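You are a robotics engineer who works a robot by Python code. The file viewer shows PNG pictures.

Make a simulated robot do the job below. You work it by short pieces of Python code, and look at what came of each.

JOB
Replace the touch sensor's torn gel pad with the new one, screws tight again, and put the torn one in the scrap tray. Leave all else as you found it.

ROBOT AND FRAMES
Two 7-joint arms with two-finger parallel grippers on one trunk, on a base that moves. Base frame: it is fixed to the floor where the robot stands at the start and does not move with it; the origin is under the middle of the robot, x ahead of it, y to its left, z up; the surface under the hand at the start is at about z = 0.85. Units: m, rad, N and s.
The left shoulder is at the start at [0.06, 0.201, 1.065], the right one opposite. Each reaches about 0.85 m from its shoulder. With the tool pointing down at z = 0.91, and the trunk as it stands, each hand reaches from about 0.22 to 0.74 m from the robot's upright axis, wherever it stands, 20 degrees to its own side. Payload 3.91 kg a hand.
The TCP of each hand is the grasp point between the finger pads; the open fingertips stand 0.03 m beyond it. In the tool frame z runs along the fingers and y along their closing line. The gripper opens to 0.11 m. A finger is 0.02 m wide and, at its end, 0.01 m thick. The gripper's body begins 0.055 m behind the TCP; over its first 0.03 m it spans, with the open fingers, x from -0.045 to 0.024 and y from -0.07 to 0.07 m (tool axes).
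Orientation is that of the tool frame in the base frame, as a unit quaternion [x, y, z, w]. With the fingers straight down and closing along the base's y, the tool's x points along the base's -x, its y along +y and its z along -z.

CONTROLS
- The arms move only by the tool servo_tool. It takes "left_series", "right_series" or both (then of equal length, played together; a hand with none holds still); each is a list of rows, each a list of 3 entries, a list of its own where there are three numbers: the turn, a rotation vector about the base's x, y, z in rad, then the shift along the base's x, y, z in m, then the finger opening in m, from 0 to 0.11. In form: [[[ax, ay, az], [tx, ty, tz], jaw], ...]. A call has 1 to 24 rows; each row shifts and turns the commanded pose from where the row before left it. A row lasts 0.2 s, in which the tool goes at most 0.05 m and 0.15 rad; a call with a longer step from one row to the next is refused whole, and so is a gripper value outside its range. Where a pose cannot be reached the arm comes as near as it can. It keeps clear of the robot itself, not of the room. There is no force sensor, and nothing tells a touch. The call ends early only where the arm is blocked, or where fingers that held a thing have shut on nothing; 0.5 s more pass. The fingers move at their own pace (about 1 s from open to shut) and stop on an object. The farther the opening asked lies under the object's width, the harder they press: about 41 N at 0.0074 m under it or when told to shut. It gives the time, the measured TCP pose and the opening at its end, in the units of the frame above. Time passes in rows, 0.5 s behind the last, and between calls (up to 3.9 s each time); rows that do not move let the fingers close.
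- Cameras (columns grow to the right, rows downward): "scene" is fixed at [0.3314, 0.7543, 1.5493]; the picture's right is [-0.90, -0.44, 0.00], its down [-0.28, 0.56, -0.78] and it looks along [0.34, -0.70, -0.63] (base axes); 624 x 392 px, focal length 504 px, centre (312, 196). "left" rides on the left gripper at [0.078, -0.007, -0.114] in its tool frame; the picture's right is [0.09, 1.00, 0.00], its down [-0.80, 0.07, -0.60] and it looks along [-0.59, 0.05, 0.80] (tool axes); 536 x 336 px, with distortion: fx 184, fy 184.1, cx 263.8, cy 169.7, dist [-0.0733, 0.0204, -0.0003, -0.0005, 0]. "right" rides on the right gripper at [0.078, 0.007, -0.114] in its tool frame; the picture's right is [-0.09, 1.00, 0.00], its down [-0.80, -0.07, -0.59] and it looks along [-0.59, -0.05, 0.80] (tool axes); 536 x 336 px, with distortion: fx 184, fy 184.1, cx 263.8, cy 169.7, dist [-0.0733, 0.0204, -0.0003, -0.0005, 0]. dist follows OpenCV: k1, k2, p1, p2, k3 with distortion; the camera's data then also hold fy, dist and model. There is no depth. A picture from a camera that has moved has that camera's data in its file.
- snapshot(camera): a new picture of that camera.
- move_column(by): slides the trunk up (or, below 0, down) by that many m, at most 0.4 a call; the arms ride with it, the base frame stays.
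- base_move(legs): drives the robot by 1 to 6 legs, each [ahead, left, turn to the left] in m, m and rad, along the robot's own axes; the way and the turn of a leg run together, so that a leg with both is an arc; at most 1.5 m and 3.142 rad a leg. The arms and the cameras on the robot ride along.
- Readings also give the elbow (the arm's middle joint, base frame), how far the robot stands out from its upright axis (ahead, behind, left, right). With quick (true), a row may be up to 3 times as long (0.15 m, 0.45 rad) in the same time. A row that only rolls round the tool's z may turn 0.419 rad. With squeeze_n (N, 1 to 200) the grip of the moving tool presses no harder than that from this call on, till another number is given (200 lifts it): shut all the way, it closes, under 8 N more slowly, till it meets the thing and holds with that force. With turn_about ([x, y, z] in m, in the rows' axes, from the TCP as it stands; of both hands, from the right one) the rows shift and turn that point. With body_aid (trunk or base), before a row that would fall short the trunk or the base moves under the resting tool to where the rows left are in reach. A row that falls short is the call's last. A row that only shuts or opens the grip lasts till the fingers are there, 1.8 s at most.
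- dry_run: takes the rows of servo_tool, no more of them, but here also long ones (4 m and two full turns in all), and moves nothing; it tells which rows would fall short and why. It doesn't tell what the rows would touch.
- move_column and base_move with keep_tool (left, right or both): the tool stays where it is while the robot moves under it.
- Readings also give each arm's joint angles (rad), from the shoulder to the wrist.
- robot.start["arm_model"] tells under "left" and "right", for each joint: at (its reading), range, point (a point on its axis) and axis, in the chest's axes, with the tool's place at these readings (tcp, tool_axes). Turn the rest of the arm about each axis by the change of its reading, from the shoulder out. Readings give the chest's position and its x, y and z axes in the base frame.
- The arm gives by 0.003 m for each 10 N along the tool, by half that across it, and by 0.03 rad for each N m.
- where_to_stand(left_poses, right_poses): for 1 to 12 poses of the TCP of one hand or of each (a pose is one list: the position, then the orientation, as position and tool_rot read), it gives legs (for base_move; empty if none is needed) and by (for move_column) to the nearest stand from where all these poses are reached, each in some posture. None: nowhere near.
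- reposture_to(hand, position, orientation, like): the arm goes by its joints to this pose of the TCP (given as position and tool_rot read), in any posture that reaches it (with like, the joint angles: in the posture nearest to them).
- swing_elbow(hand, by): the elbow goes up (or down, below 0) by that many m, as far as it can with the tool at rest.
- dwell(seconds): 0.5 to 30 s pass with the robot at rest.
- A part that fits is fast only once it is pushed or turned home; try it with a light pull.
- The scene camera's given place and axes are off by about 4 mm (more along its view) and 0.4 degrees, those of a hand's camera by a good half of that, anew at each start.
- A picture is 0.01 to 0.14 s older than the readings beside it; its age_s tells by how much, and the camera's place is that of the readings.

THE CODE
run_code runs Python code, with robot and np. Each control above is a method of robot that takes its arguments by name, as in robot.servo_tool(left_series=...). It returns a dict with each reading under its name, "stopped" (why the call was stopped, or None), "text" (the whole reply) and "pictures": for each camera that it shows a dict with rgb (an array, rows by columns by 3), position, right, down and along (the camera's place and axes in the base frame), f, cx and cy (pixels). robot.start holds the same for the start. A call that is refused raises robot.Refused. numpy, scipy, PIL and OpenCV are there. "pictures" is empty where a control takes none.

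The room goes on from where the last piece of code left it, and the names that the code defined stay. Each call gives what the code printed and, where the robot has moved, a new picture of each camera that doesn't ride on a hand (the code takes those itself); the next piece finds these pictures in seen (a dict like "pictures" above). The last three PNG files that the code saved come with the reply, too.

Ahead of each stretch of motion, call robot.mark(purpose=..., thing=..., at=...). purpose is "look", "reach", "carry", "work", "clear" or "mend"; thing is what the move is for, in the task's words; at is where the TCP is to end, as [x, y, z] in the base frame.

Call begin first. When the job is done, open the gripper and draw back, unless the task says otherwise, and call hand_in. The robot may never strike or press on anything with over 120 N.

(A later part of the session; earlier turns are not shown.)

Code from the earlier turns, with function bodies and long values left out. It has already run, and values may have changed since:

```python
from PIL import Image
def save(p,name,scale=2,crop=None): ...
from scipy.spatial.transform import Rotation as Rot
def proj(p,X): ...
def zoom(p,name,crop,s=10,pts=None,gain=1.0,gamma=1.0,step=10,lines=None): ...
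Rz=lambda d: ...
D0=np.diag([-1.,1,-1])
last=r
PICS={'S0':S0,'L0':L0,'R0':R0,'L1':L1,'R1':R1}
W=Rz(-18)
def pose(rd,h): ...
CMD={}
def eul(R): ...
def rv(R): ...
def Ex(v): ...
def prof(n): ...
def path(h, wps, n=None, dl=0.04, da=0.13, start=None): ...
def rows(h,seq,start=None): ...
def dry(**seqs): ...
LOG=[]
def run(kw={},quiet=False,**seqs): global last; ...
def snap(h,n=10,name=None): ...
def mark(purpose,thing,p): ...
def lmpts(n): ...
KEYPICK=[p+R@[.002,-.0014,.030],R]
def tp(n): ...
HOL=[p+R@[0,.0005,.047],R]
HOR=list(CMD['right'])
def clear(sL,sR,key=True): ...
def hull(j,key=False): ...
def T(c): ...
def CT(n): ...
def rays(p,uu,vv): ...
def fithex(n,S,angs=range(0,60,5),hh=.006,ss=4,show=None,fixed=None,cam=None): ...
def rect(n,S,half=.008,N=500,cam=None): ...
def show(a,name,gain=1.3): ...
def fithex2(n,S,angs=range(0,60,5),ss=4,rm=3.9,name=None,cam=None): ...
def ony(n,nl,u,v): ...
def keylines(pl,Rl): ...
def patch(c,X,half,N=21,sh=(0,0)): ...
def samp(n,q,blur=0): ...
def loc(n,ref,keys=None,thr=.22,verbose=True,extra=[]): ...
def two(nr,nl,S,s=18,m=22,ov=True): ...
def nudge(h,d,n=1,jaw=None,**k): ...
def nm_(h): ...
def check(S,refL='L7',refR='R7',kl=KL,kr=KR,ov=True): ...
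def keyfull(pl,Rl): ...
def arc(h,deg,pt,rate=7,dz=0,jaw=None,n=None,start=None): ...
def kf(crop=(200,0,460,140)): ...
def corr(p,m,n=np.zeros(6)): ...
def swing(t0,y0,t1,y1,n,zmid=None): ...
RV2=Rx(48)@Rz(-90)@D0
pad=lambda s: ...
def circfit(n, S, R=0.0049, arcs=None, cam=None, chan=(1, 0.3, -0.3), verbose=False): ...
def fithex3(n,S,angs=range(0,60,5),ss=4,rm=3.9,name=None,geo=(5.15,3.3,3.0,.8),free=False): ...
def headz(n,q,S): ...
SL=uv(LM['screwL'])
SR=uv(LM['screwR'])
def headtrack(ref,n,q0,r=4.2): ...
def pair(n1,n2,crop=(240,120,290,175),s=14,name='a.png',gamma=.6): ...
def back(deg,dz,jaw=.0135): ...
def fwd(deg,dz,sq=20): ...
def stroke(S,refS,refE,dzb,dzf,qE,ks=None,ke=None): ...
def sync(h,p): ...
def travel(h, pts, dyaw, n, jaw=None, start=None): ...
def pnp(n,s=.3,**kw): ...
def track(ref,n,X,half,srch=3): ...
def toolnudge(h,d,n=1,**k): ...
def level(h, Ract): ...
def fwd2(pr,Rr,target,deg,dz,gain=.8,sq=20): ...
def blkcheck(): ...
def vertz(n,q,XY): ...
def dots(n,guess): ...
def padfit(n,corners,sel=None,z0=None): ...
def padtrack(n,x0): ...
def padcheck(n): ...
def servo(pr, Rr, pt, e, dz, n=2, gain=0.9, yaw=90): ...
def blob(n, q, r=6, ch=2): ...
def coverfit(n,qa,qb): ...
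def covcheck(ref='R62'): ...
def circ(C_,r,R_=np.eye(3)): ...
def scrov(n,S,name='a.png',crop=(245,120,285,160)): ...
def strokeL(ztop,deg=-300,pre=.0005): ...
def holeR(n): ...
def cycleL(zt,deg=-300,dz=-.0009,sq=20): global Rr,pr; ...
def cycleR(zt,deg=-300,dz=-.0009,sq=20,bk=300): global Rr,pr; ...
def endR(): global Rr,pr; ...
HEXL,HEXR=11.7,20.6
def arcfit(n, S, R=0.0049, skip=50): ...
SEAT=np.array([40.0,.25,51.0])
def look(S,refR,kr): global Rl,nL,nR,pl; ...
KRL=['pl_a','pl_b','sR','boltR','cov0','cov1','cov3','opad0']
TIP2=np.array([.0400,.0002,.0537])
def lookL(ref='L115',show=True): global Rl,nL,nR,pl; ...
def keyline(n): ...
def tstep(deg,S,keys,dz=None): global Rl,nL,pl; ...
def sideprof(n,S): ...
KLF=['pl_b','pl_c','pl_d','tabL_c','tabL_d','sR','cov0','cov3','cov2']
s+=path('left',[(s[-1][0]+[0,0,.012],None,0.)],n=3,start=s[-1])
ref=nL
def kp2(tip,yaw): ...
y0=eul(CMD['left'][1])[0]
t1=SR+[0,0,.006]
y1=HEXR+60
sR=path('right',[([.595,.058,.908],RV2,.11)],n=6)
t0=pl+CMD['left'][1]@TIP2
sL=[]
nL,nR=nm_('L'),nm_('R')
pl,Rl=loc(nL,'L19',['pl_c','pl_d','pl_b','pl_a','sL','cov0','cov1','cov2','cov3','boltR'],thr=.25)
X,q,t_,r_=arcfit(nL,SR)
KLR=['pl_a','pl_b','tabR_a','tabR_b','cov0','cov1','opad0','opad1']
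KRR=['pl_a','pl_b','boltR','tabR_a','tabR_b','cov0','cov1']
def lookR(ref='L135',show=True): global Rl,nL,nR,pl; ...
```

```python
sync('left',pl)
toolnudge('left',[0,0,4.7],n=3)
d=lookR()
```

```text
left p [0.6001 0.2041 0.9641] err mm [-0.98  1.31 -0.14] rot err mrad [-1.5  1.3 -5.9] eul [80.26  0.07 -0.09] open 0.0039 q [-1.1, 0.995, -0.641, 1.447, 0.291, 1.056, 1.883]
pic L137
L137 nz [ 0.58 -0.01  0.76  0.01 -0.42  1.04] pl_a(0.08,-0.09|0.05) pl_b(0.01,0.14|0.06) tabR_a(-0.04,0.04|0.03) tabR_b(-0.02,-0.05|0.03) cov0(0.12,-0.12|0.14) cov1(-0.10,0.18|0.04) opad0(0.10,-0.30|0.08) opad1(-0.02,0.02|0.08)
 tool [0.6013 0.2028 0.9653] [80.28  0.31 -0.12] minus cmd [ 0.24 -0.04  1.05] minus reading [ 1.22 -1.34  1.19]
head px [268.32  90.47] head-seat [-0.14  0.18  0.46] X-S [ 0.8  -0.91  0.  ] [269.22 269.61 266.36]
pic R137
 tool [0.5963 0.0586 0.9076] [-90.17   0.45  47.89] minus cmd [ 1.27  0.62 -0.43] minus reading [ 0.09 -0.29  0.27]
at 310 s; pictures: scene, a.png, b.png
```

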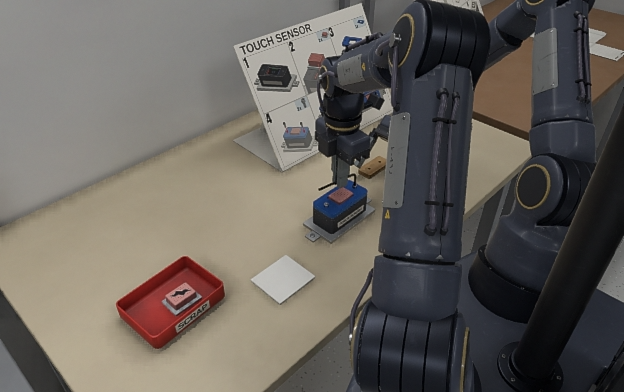

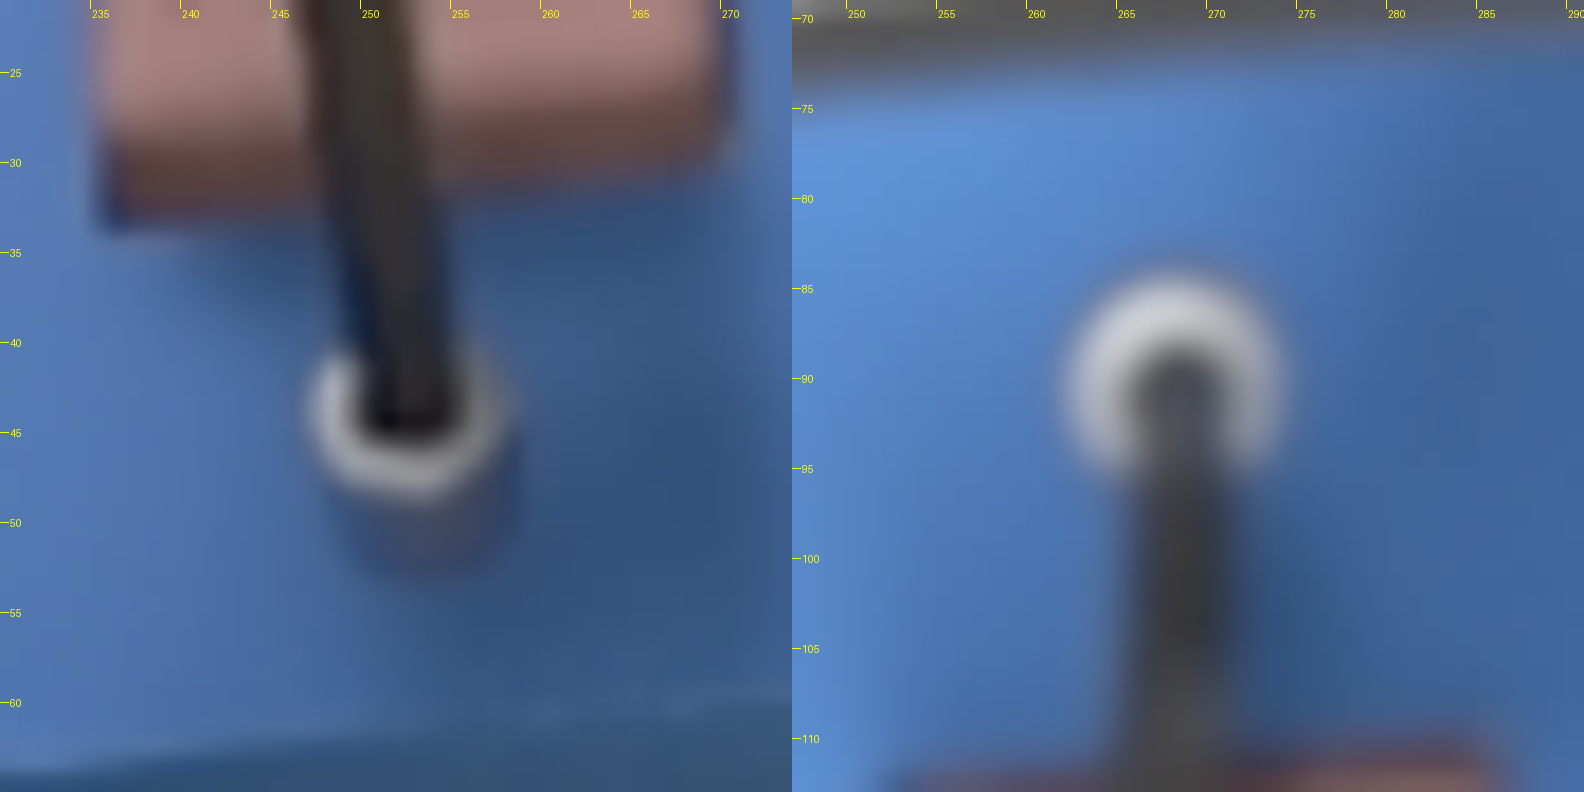

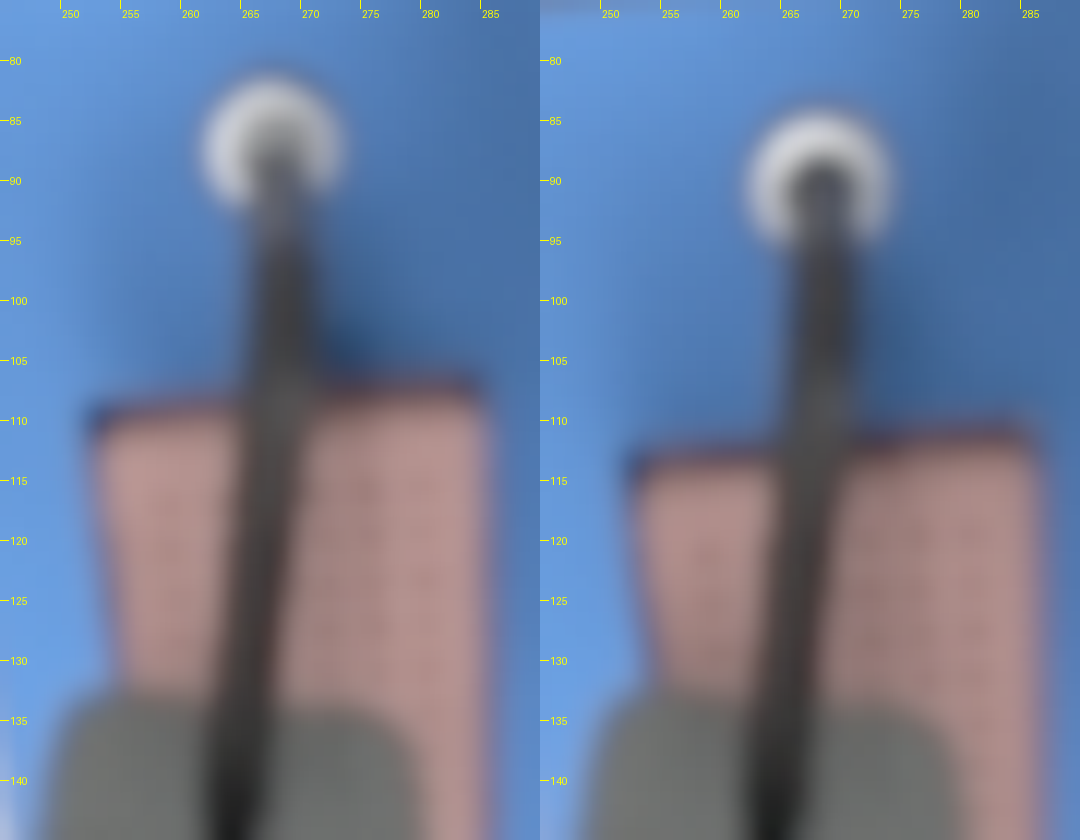

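```python
mark('work','screw',SR-Rz(10)@D0@SEAT*1e-3)
lag,lv,q=tstep(-28,SR,KLR)
if (lag+lv)/2<.45 and abs(q[0]-268)<1:
    lag,lv,q=tstep(-18,SR,KLR+['sL'])
pair('L137',nL,crop=(245,75,290,145),s=12,name='b.png')
```

```text
pic L138
 tool [0.6178 0.1948 0.9651] [52.69 -0.03  0.2 ] minus cmd [-1.   -0.25  0.93] minus reading [ 0.69 -0.98  0.49]
  yaw cmd 52.6 lag read 0.20 vis 0.09 head px [267.77  90.8 ] h-seat [-0.36 -0.29  0.02] key [268.72 269.71 265.93] open 0.0039 err tool [ 0.44  1.79 -0.44] j7 1.482
pic L139
 tool [0.6262 0.1861 0.9648] [34.91  0.14  0.36] minus cmd [-1.19  0.18  0.68] minus reading [-0.73 -2.75 -0.01]
  yaw cmd 34.6 lag read 0.42 vis 0.31 head px [267.38  90.69] h-seat [-0.24 -0.64 -0.21] key [268.46 268.05 265.41] open 0.0039 err tool [-1.3   2.67 -0.67] j7 1.223
at 313 s; pictures: scene, b.png
```

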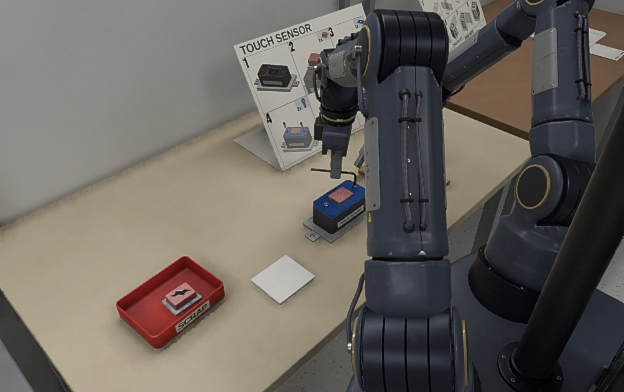

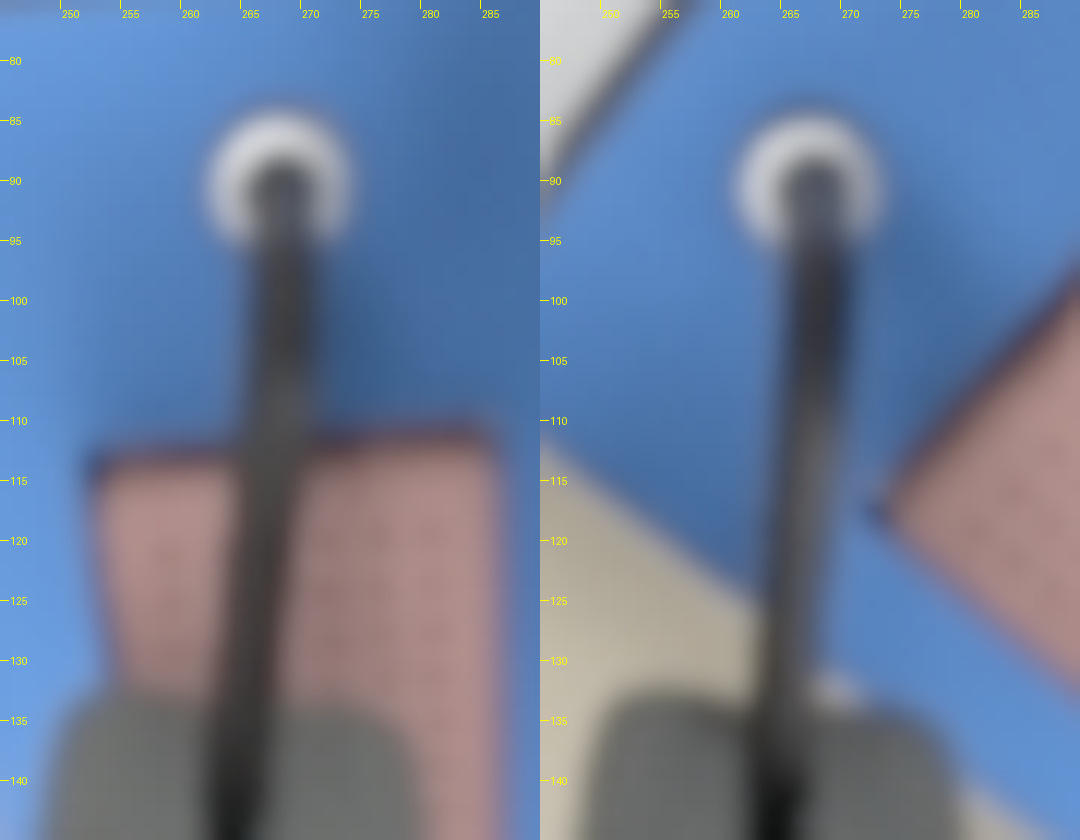

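```python
lag,lv,q=tstep(-11,SR,KLR+['sL'])
if (lag+lv)/2<.75 and abs(q[0]-268)<1.3:
    lag,lv,q=tstep(-6,SR,KLR+['sL'])
pair('L133',nL,crop=(245,75,290,145),s=12,name='b.png')
print(HOR,HOL,KEYPICK)
for i in range(0,6): 
    c=LOG[i][0];print(i+2,'L',c['left'][0],np.round(eul(c['left'][1]),1),c['left'][2],'R',c['right'][0],np.round(eul(c['right'][1]),1),c['right'][2],LOG[i][1]['left_joint angles'],LOG[i][1]['right_joint angles'],pose(LOG[i][1],'left')[0],pose(LOG[i][1],'right')[0])
```

```text
pic L140
 tool [0.6301 0.1795 0.9645] [23.95  0.23  0.47] minus cmd [-0.99  0.28  0.45] minus reading [-0.   -1.88 -0.27]
  yaw cmd 23.6 lag read 0.36 vis 0.35 head px [267.25  90.64] h-seat [-0.17 -0.76 -0.4 ] key [268.2  266.63 265.87] open 0.004 err tool [ 0.03  2.38 -0.71] j7 1.065
pic L141
 tool [0.6315 0.1757 0.9646] [17.86  0.14  0.49] minus cmd [-1.07  0.39  0.56] minus reading [-0.14 -1.98  0.13]
  yaw cmd 17.6 lag read 0.51 vis 0.26 head px [267.13  90.67] h-seat [-0.22 -0.86 -0.33] key [268.08 266.3  265.81] open 0.004 err tool [ 0.14  2.55 -0.43] j7 0.977
[array([0.534 , 0.0444, 0.9756]), array([[-1.    ,  0.    ,  0.    ],
       [ 0.    ,  0.7071,  0.7071],
       [ 0.    ,  0.7071, -0.7071]]), 0.0] [array([0.508 , 0.0745, 0.9738]), array([[-1.    , -0.    , -0.    ],
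       [ 0.    ,  0.7071, -0.7071],
       [-0.    , -0.7071, -0.7071]])] [array([0.5043, 0.0139, 0.885 ]), array([[ 0.0837, -0.9965, -0.    ],
       [-0.9965, -0.0837,  0.    ],
       [-0.    , -0.    , -1.    ]])]
2 L [0.5  0.21 1.05] [  0.   0. -45.] 0.022 R [0.5028 0.0158 0.915 ] [94.8  0.  -0. ] 0.03 [-0.288, 0.412, 0.386, 2.061, 0.449, 0.469, 0.246] [0.312, 0.25, 0.094, 2.22, -0.604, 0.682, -1.401] [0.4991 0.2092 1.0521] [0.5016 0.0166 0.9151]
3 L [0.5  0.21 1.05] [  0.   0. -45.] 0.022 R [0.5043 0.0139 0.885 ] [94.8  0.  -0. ] 0.0 [-0.288, 0.412, 0.386, 2.061, 0.449, 0.469, 0.244] [0.314, 0.34, 0.052, 2.229, -0.682, 0.583, -1.346] [0.4994 0.2094 1.0522] [0.5026 0.0141 0.8867]
4 L [0.508  0.1074 1.0074] [  0.   0. -45.] 0.022 R [0.534  0.0444 0.9756] [-0.  0. 45.] 0.0 [-0.536, 0.719, 0.309, 1.876, 0.41, 0.288, 0.363] [0.524, 0.316, 0.007, 1.941, 0.408, 1.145, -0.742] [0.5066 0.1069 1.0089] [0.5308 0.0437 0.9753]
5 L [0.508  0.0745 0.9738] [  0.   0. -45.] 0.0 R [0.534  0.0444 0.9756] [-0.  0. 45.] 0.0 [-0.574, 0.859, 0.307, 1.806, 0.408, 0.211, 0.356] [0.524, 0.316, 0.007, 1.939, 0.407, 1.145, -0.744] [0.5093 0.0732 0.974 ] [0.5308 0.0437 0.9754]
6 L [0.508  0.0745 0.9738] [  0.   0. -45.] 0.0 R [0.534  0.0162 1.0038] [-0.  0. 45.] 0.022 [-0.574, 0.859, 0.307, 1.806, 0.408, 0.211, 0.356] [0.55, 0.272, -0.01, 1.859, 0.382, 1.276, -0.73] [0.5092 0.0731 0.9741] [0.5305 0.0153 1.0044]
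7 L [0.614  0.2151 0.993 ] [-60.   0.  -0.] 0.0 R [0.594 0.14  0.893] [-90.   0.  45.] 0.11 [-0.679, 0.853, 0.028, 1.388, -0.312, 1.15, -0.18] [0.204, 0.644, -0.117, 1.906, 0.661, 0.862, 0.754] [0.6133 0.2135 0.9946] [0.5895 0.1406 0.8924]
at 314 s; pictures: scene, b.png
```

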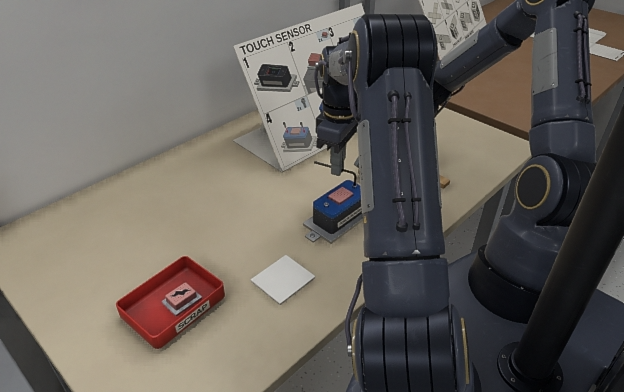

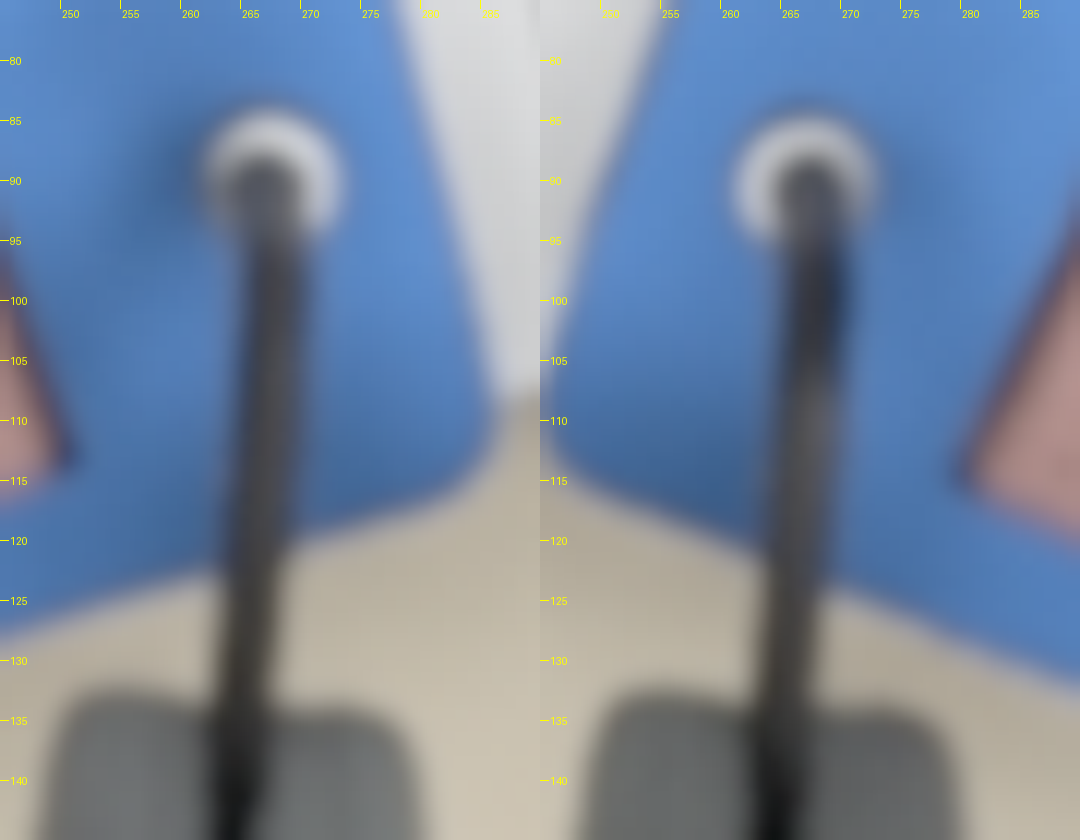

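```python
lag,lv,q=tstep(-6,SR,KLR+['sL'])
pair('L126',nL,crop=(245,75,290,145),s=12,name='b.png')
for k in ['L135','L136','L137','L138','L139','L140','L141',nL]:
    P=PICS[k];c=P['cmd'];Rd=W.T@P['tR'];pv,Rv=tp(k)
    print(k,'cmd %.1f'%eul(c[1])[0],'lag read %.2f vis %.2f'%(eul(Rd)[0]-eul(c[1])[0],eul(Rv)[0]-eul(c[1])[0]),'rot tool',np.round(c[1].T@rv(Rv@c[1].T)*1e3,1),'key',keyline(k),P['open'])
```

```text
pic L142
 tool [0.6324 0.172  0.9647] [12.25  0.01  0.51] minus cmd [-1.18  0.73  0.68] minus reading [ 0.84 -2.    0.63]
  yaw cmd 11.6 lag read 0.67 vis 0.65 head px [267.1   90.91] h-seat [-0.43 -0.87 -0.28] key [267.68 265.66 265.73] open 0.004 err tool [ 1.39  3.1  -0.04] j7 0.897
L135 cmd 80.6 lag read -0.34 vis -0.23 rot tool [-2.4  0.2  4. ] key [269.33 267.67 266.31] 0.0039
L136 cmd 80.6 lag read -0.18 vis -0.22 rot tool [-3.2  0.7  3.9] key [269.19 268.51 266.33] 0.0039
L137 cmd 80.6 lag read -0.34 vis -0.32 rot tool [-5.   2.9  5.6] key [269.22 269.61 266.36] 0.0039
L138 cmd 52.6 lag read 0.20 vis 0.09 rot tool [-1.7 -3.1 -1.6] key [268.72 269.71 265.93] 0.0039
L139 cmd 34.6 lag read 0.42 vis 0.31 rot tool [-6.5 -1.5 -5.5] key [268.46 268.05 265.41] 0.0039
L140 cmd 23.6 lag read 0.36 vis 0.35 rot tool [-9.1  0.3 -6.2] key [268.2  266.63 265.87] 0.004
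L141 cmd 17.6 lag read 0.51 vis 0.26 rot tool [-8.9 -0.2 -4.6] key [268.08 266.3  265.81] 0.004
L142 cmd 11.6 lag read 0.67 vis 0.65 rot tool [ -8.8  -1.6 -11.3] key [267.68 265.66 265.73] 0.004
at 315 s; pictures: scene, b.png
```

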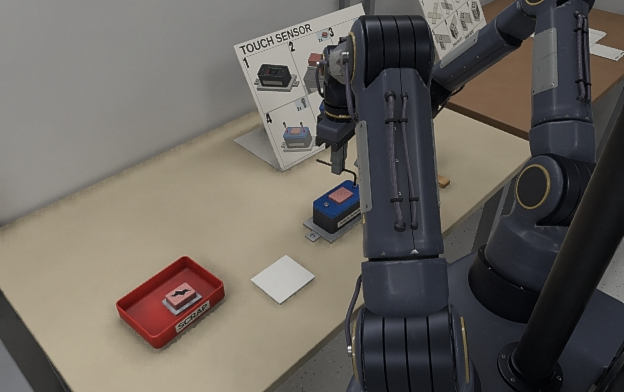

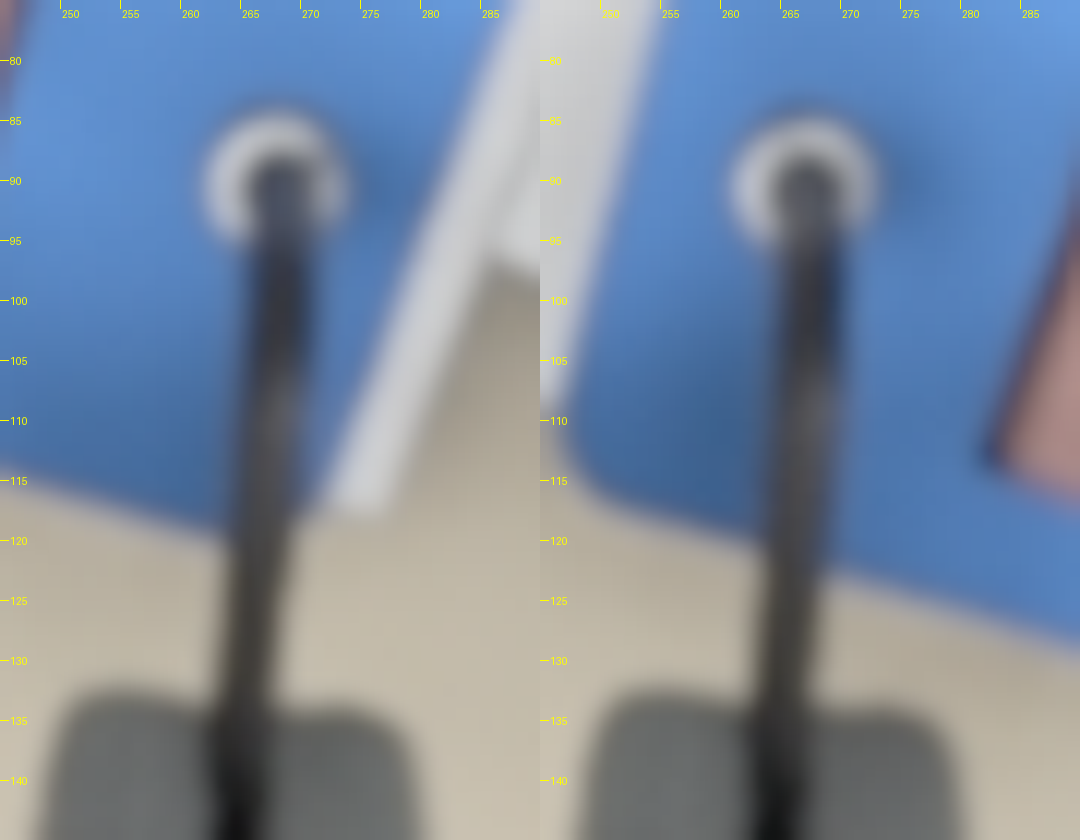

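```python
sL=arc('left',3,TIP2,n=1);sL+=path('left',[(sL[-1][0]+[0,0,.012],None,0.)],n=3,start=sL[-1])
p0,R0,_=sL[-1]
tl_=travel('left',[p0+[-.02,-.008,.012],[.545,.115,.99],HOL[0]],0,11,start=sL[-1])
for q,f in zip(tl_,prof(11)): q[1]=Ex(f*rv(HOL[1]@R0.T))@R0
sL+=tl_
pR0,RR0,_=CMD['right'];pre=np.array([.534,.0162,1.0038])
tr_=travel('right',[[.575,.03,.955],pre],0,14,jaw=.022)
for q,f in zip(tr_,prof(14)): q[1]=Ex(f*rv(HOR[1]@RR0.T))@RR0
sR=[CMD['right']]+tr_
clear(sL,sR);dry(left=sL,right=sR)
print(max(np.linalg.norm(r[0]) for r in rows('right',sR)),max(np.linalg.norm(r[0]) for r in rows('left',sL)))
o=[np.asarray(PICS[k]['rgb']) for k in ['R5','L5']];o2=[np.asarray(PICS[k]['rgb']) for k in (['R6','L6'] if 'R6' in PICS and 'L6' in PICS else ['R4','L4'])]
Image.fromarray(np.vstack([np.hstack(o),np.hstack(o2)]).astype(np.uint8)).resize((1608,1008)).save('a.png');print([k for k in PICS][:16])
```

```text
hands/left-sensor/right-sensor/right-table mm
 [[ 59  61  68  80  81  78  71  60  47  34  23  18  16  16  17]
 [  0   0   3   7  10  17  21  28  40  44  54  67  73  65  62]
 [ 67  64  66  70  74  78  84  89  95 102 108 115 121 126 129]
 [ 29  31  36  41  47  53  59  66  72  79  87  95 103 109 112]]
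every row is in reach
0.12880996389108487 0.08952764096469133
['S0', 'L0', 'R0', 'L1', 'R1', 'R2', 'L2', 'R3', 'L3', 'R4', 'L4', 'R5', 'L5', 'R7', 'L7', 'R8']
at 315 s; pictures: scene, a.png
```

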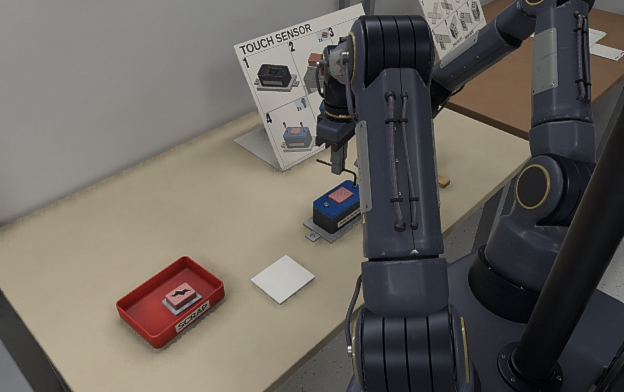

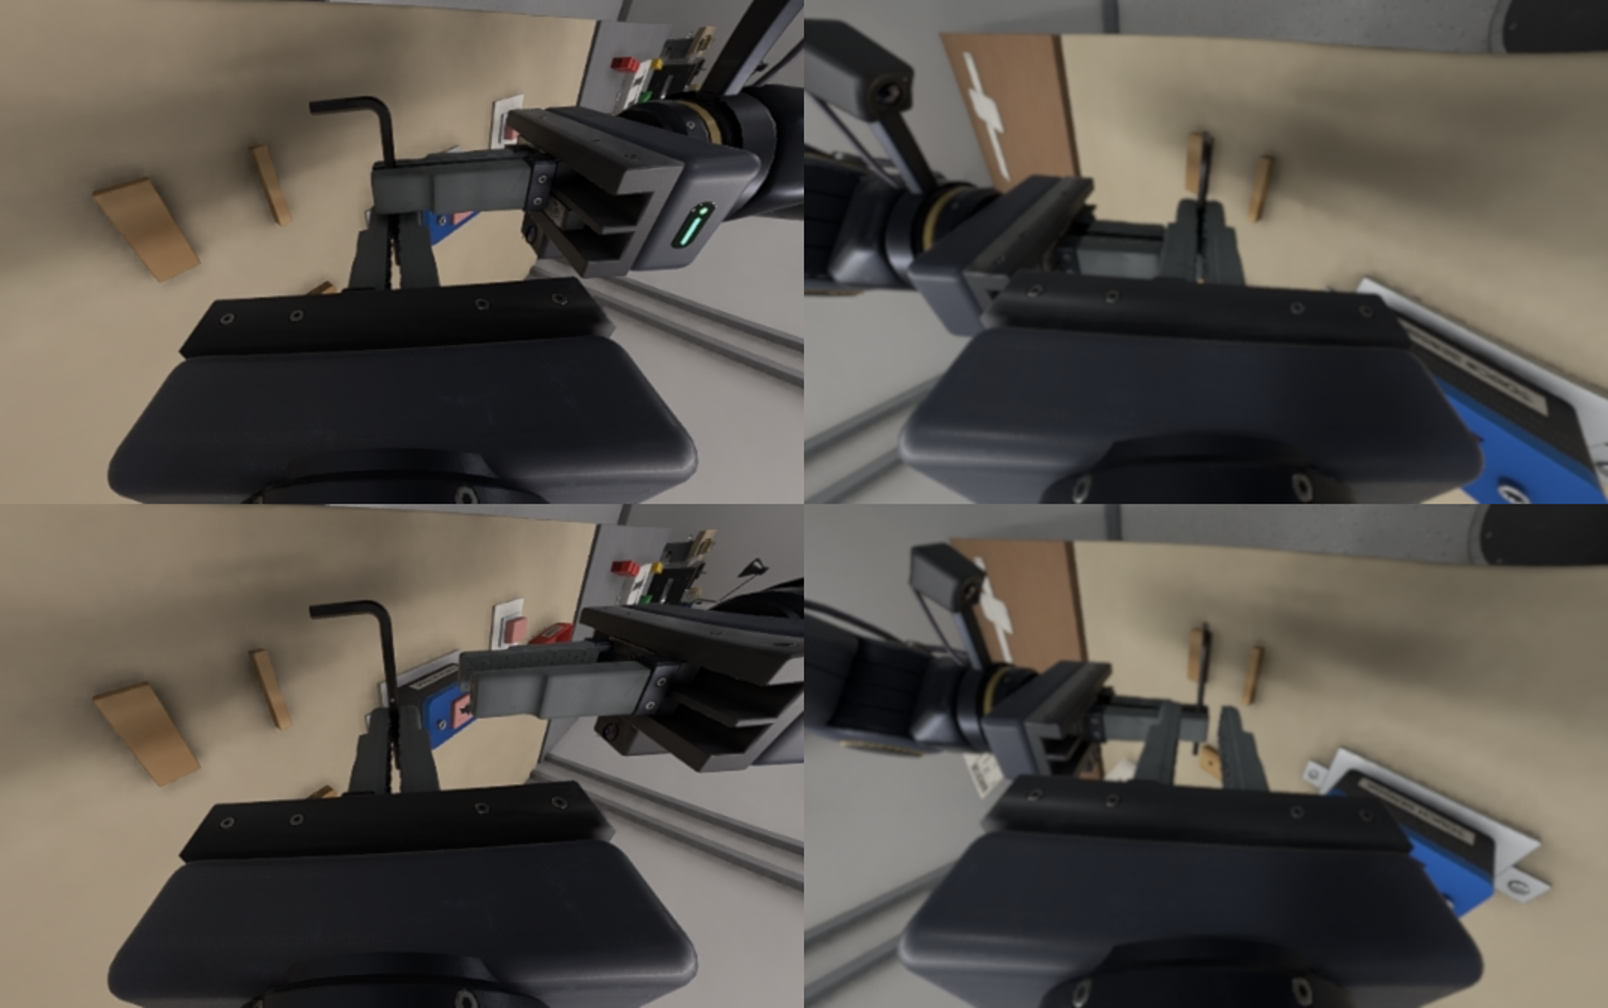

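```python
mark('clear','hex key',sL[3][0])
run(left=sL[:4],right=sR[:1])
snap('left');nL=nm_('L');X,q,t_,r_=arcfit(nL,SR);print(q,keyline(nL))
assert q[1]<88.5 and abs(last['left_opening']-.0039)<.0003
mark('carry','hex key',HOL[0])
tl_=travel('left',[p0+[-.02,-.008,.012],[.545,.115,.99],HOL[0]],0,14)
for q,f in zip(tl_,prof(14)): q[1]=Ex(f*rv(HOL[1]@R0.T))@R0
clear(tl_,tr_)
run(left=tl_,right=tr_)
snap('right');snap('left');nL,nR=nm_('L'),nm_('R')
zoom(PICS[nR],'a.png',(160,20,400,200),5,gamma=.6,lines=[proj(CT(nR),l) for l in keyfull(*tp(nL))],step=20)
save(PICS[nL],'b.png',2)
```

```text
left p [0.6303 0.1753 0.9682] err mm [-2.84  2.06 -7.85] rot err mrad [7.7 2.2 3.4] eul [14.79  0.13  0.44] open 0.004 q [-0.911, 1.028, -0.351, 1.239, 0.03, 1.136, 0.935]
right p [0.596  0.0592 0.9078] err mm [ 0.99  1.17 -0.2 ] rot err mrad [-3.1  6.6  1.8] eul [-90.21   0.33  47.82] open 0.1099 q [0.6, 0.623, 0.169, 1.756, 0.386, 1.033, 0.873]
pic L143
[266.4567  91.9074] [267.98 266.23 265.85]
Traceback (most recent call last):
  File "code147", line 5, in <module>
    assert q[1]<88.5 and abs(last['left_opening']-.0039)<.0003
           ^^^^^^^^^^^^^^^^^^^^^^^^^^^^^^^^^^^^^^^^^^^^^^^^^^^
AssertionError
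at 316 s; pictures: scene
```

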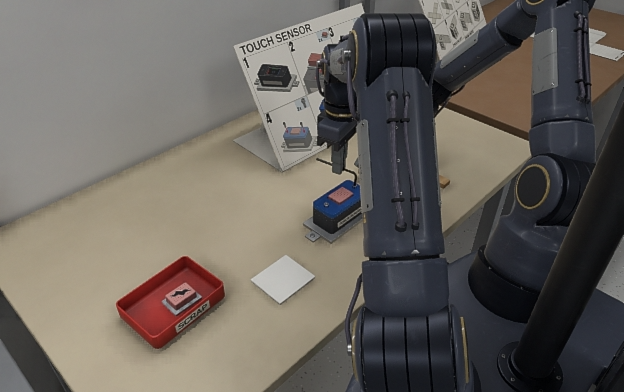

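```python
pl,Rl=loc(nL,'L142',KLR+['sL'],thr=.25);X,q,t_,r_=arcfit(nL,SR);print(q,np.round(t_-SEAT,2),(X-SR)*1e3)
snap('right');nR=nm_('R');loc(nR,'R135',KRR,verbose=False)
two(nR,nL,SR)
zoom(PICS[nR],'b.png',(220,0,400,90),8,gamma=.55,lines=[proj(CT(nR),l) for l in keyfull(pl-(X-SR),Rl)],step=20)
pair('L142',nL,crop=(245,75,290,145),s=12,name='c.png')
print(Rl.T@(pl-CMD['left'][0])*1e3,CMD['left'][1].T@rv(Rl@CMD['left'][1].T)*1e3)
```

```text
L143 nz [ 0.09 -0.42 -0.07  0.7   1.69 -3.22] pl_a(0.03,-0.05|0.05) pl_b(-0.02,-0.01|0.05) tabR_a(0.02,0.01|0.03) tabR_b(0.01,-0.07|0.04) cov0(0.29,0.08|0.09) cov1(-0.08,0.03|0.05) opad0(-0.02,0.00|0.04) opad1(-0.12,0.02|0.08) sL(0.06,-0.01|0.15)
 tool [0.6303 0.1734 0.9675] [14.56  0.18  0.39] minus cmd [-2.81  0.15 -8.55] minus reading [ 0.03 -1.91 -0.7 ]
[266.4596  91.9098] [-1.98 -1.24  2.6 ] [ 0.4965 -1.0888  0.    ]
pic R143
 tool [0.596  0.059  0.9076] [-90.19   0.44  47.91] minus cmd [ 1.02  1.01 -0.43] minus reading [ 0.03 -0.15 -0.23]
[2.6686 0.7882 8.5576] [-7.4624  1.3476  0.7082]
at 316 s; pictures: a.png, b.png, c.png
```

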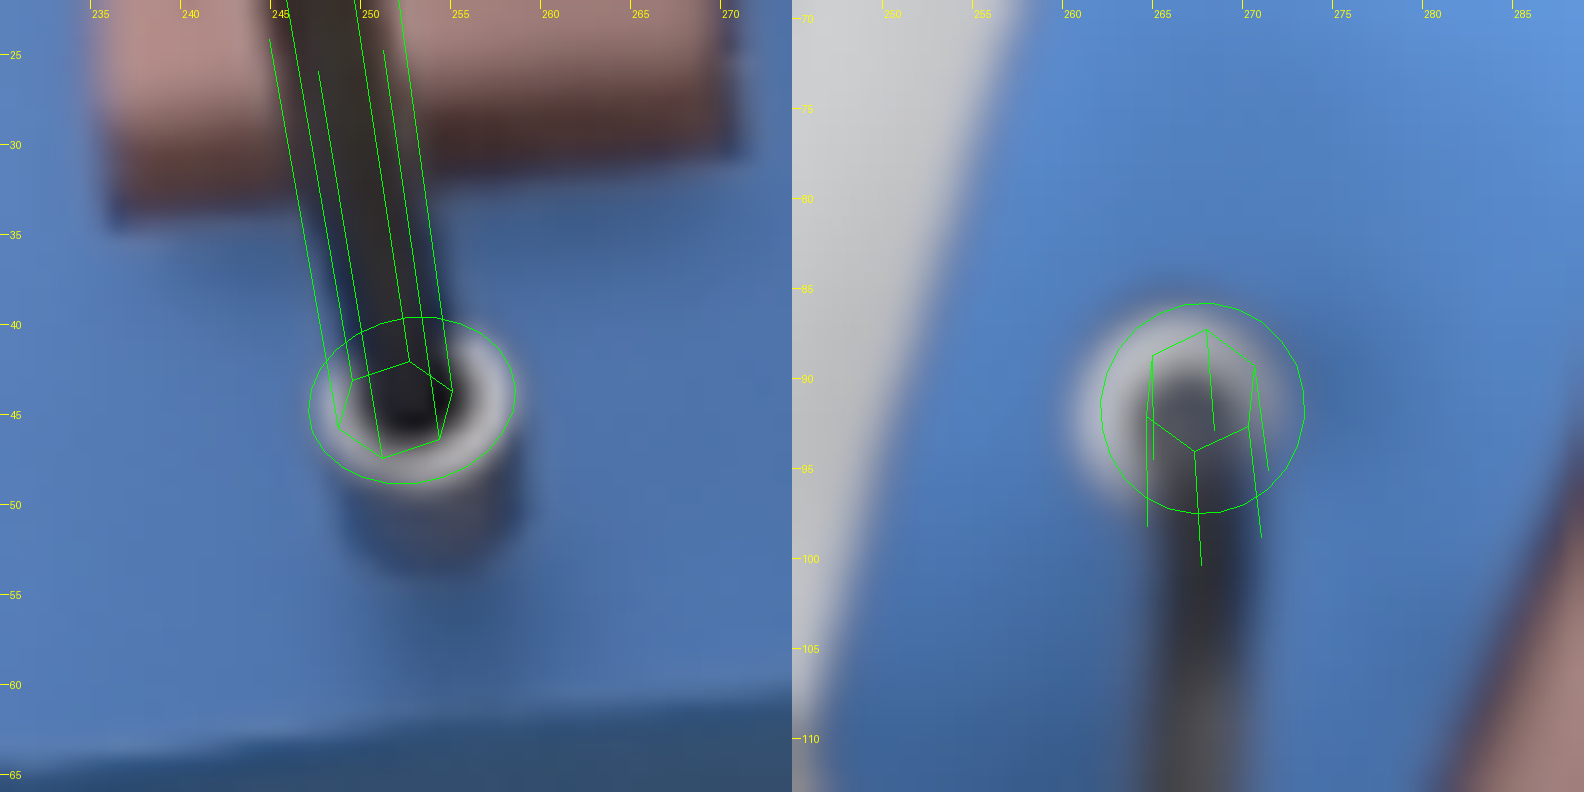

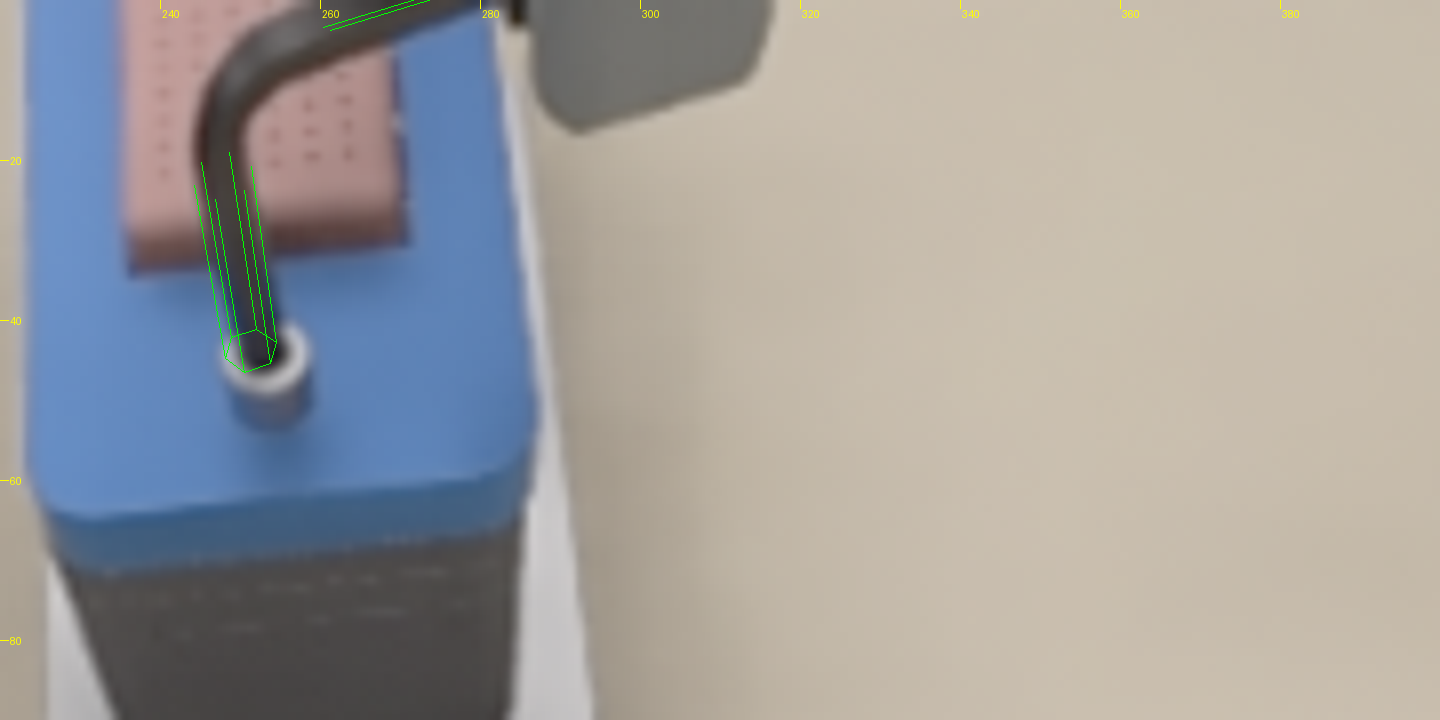

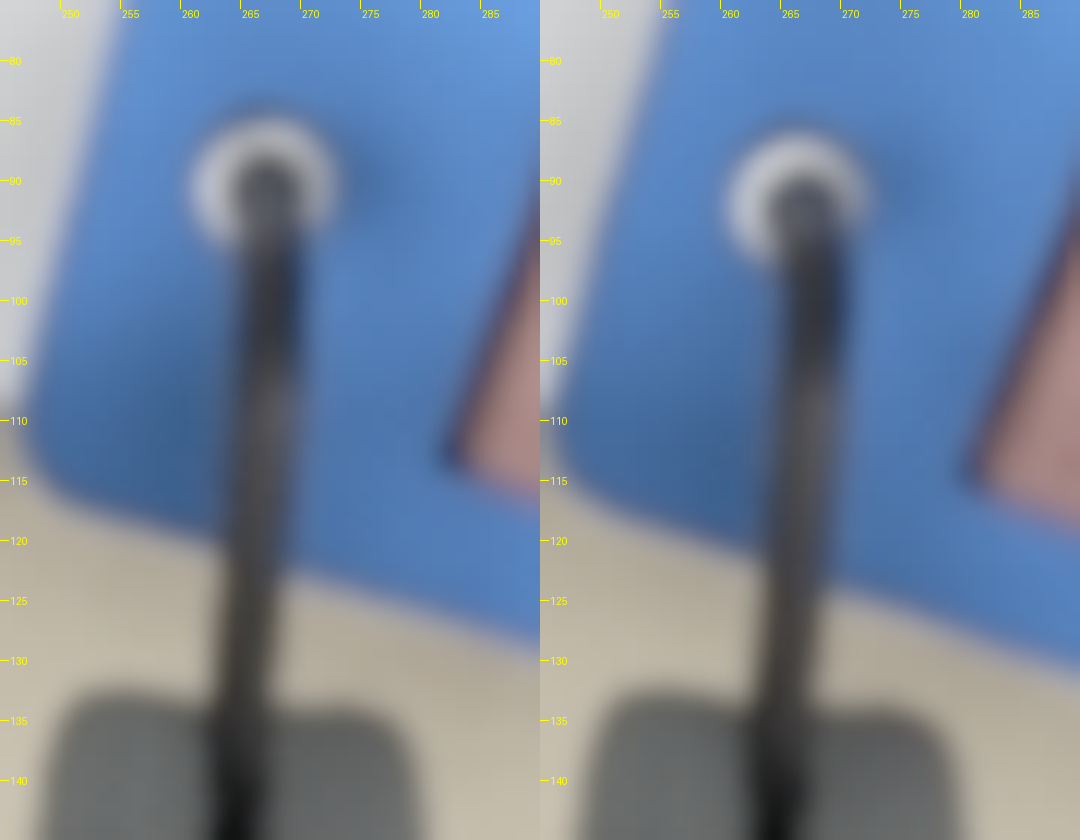

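```python
def Ry_(d): return Rot.from_euler('y',d,degrees=True).as_matrix()
G=np.array([0,0,.0204])
p,R,_=CMD['left'];c0=[p-[0,0,.0112],R,0.];p1,R1,_=arc('left',1.6,TIP2,n=1,start=c0)[0]
R2=R1@Ry_(2.2);p2=p1+R1@(G+[.0005,0,0])-R2@G
mark('mend','hex key',p2)
run(left=path('left',[(p2,R2,0.)],n=3))
snap('left');nL=nm_('L')
def diag(ref='L142'):
    global pl,Rl,nR
    pl,Rl=loc(nL,ref,KLR+['sL'],thr=.25);X,q,t_,r_=arcfit(nL,SR);print(q,np.round(t_-SEAT,2),(X-SR)*1e3,keyline(nL))
    snap('right');nR=nm_('R');loc(nR,'R135',KRR,verbose=False)
    o=[]
    for k in ('R143',nR):
        zoom(PICS[k],'b.png',(230,0,290,62),12,gamma=.55,lines=[proj(CT(k),np.array([SR+[d,0,0],SR+[d,0,.022]])) for d in(-.0028,.0028)],step=20);o.append(np.array(Image.open('b.png')))
    Image.fromarray(np.hstack(o)).save('b.png')
    pair('L143',nL,crop=(245,75,290,145),s=12,name='c.png')
    print('err tool',Rl.T@(pl-CMD['left'][0])*1e3,CMD['left'][1].T@rv(Rl@CMD['left'][1].T)*1e3)
diag()
```

```text
left p [0.6313 0.1769 0.966 ] err mm [-1.76  2.51  1.17] rot err mrad [-4.3  4.5 -6.5] eul [15.84  2.38 -0.84] open 0.0039 q [-0.878, 1.037, -0.335, 1.215, 0.058, 1.161, 0.927]
pic L144
L144 nz [-1.25 -2.03 -0.99  0.06 -0.41 -1.15] pl_a(-0.03,0.02|0.07) pl_b(-0.01,0.03|0.05) tabR_a(0.09,0.16|0.05) tabR_b(-0.03,-0.12|0.08) cov0(0.19,-1.27|0.15) cov1(-0.13,-0.50|0.18) opad0(-0.03,0.00|0.06) opad1(-0.01,0.00|0.07) sL(-0.09,0.23|0.21)
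 tool [0.6321 0.1743 0.9659] [15.87  2.39 -0.75] minus cmd [-1.01 -0.09  1.03] minus reading [ 0.75 -2.6  -0.13]
[267.5915  92.4351] [-2.34 -0.21  2.61] [ 0.5549 -0.9629  0.    ] [268.45 266.82 265.93]
pic R144
 tool [0.5958 0.0592 0.9075] [-90.16   0.46  47.9 ] minus cmd [ 0.76  1.21 -0.54] minus reading [ 0.06 -0.18 -0.04]
err tool [ 1.045   0.1848 -0.9901] [0.9789 5.2358 6.0546]
at 317 s; pictures: scene, b.png, c.png
```

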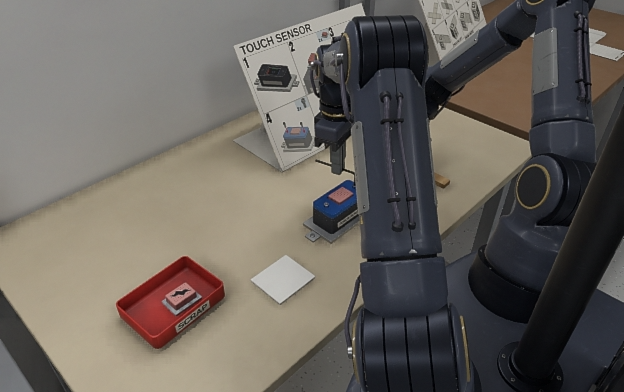

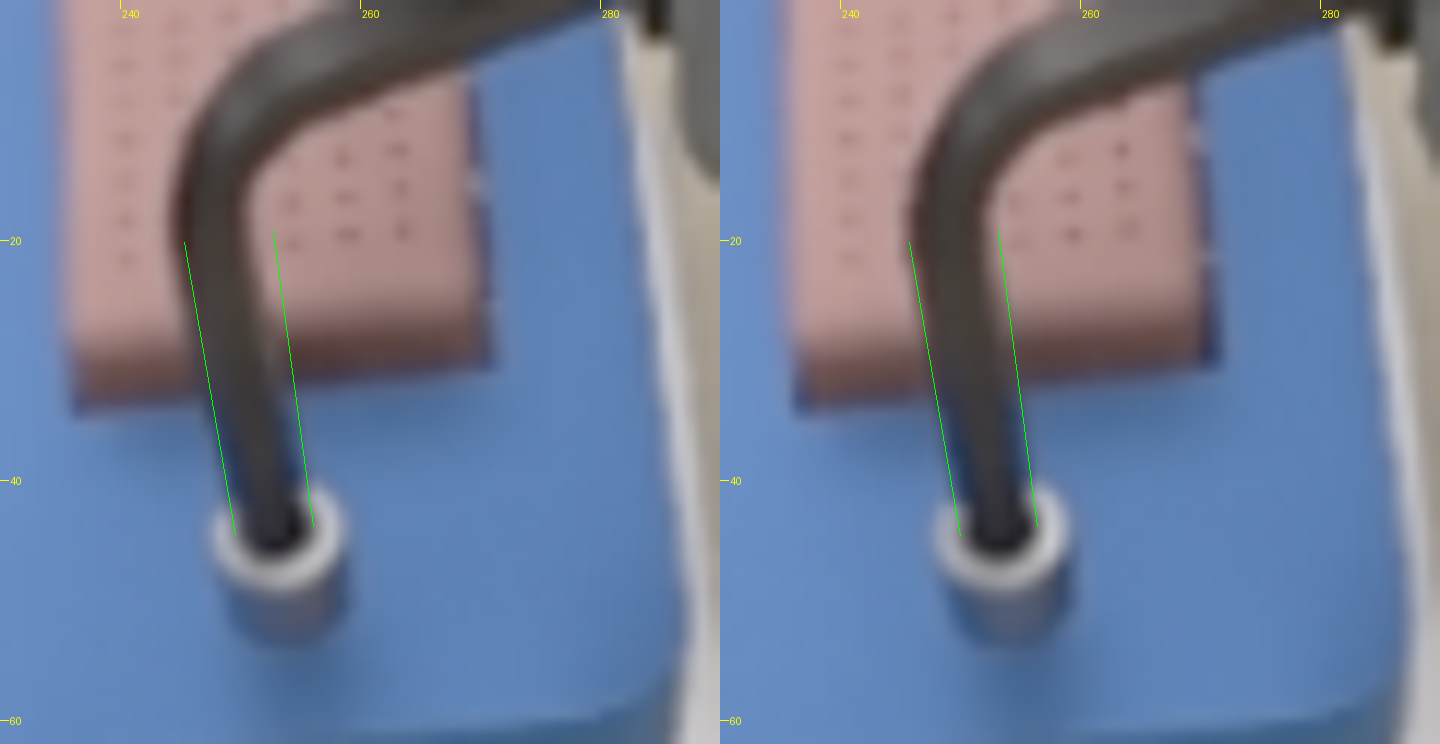

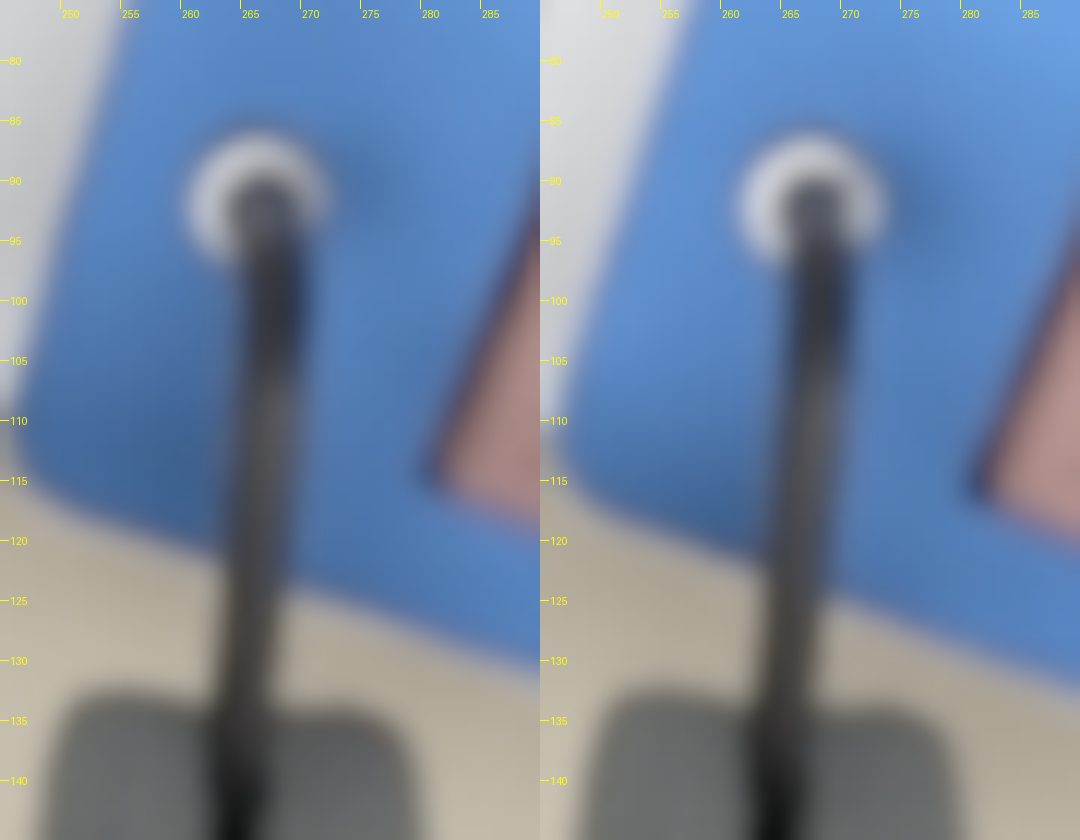

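```python
p,R,_=CMD['left']
mark('clear','hex key',p+[0,0,.008])
run(left=[[p+[-.0003*min(z/2,1),0,z*1e-3],R,0.] for z in (1.5,3.2,5.2,8)])
snap('left');nL=nm_('L');diag('L144')
```

```text
left p [0.6314 0.1754 0.9724] err mm [-1.38  0.96 -0.43] rot err mrad [ 0.7 -4.4 -2.6] eul [16.06  1.86 -0.57] open 0.0039 q [-0.888, 1.028, -0.34, 1.213, 0.052, 1.169, 0.937]
pic L145
L145 nz [ 1.27 -0.65 -0.31 -1.02  0.72 -2.07] pl_a(-0.01,-0.01|0.03) pl_b(0.03,-0.00|0.03) tabR_a(0.01,0.01|0.04) tabR_b(-0.07,-0.04|0.03) cov0(0.11,0.22|0.07) cov1(-0.05,-0.02|0.06) opad0(0.00,0.05|0.05) opad1(-0.01,-0.10|0.10) sL(0.01,-0.06|0.18)
 tool [0.632  0.174  0.9719] [15.98  1.94 -0.61] minus cmd [-0.83 -0.41 -0.89] minus reading [ 0.55 -1.37 -0.45]
[267.9832  91.1655] [-2.54  0.26  8.36] [ 0.7346 -0.783   0.    ] [268.42 266.67 265.88]
pic R145
 tool [0.5959 0.0591 0.908 ] [-90.17   0.45  47.88] minus cmd [ 0.89  1.06 -0.05] minus reading [ 0.09 -0.36  0.15]
err tool [ 0.8796 -0.1693  0.9173] [ 0.7496 -2.9738  4.066 ]
at 318 s; pictures: scene, b.png, c.png
```

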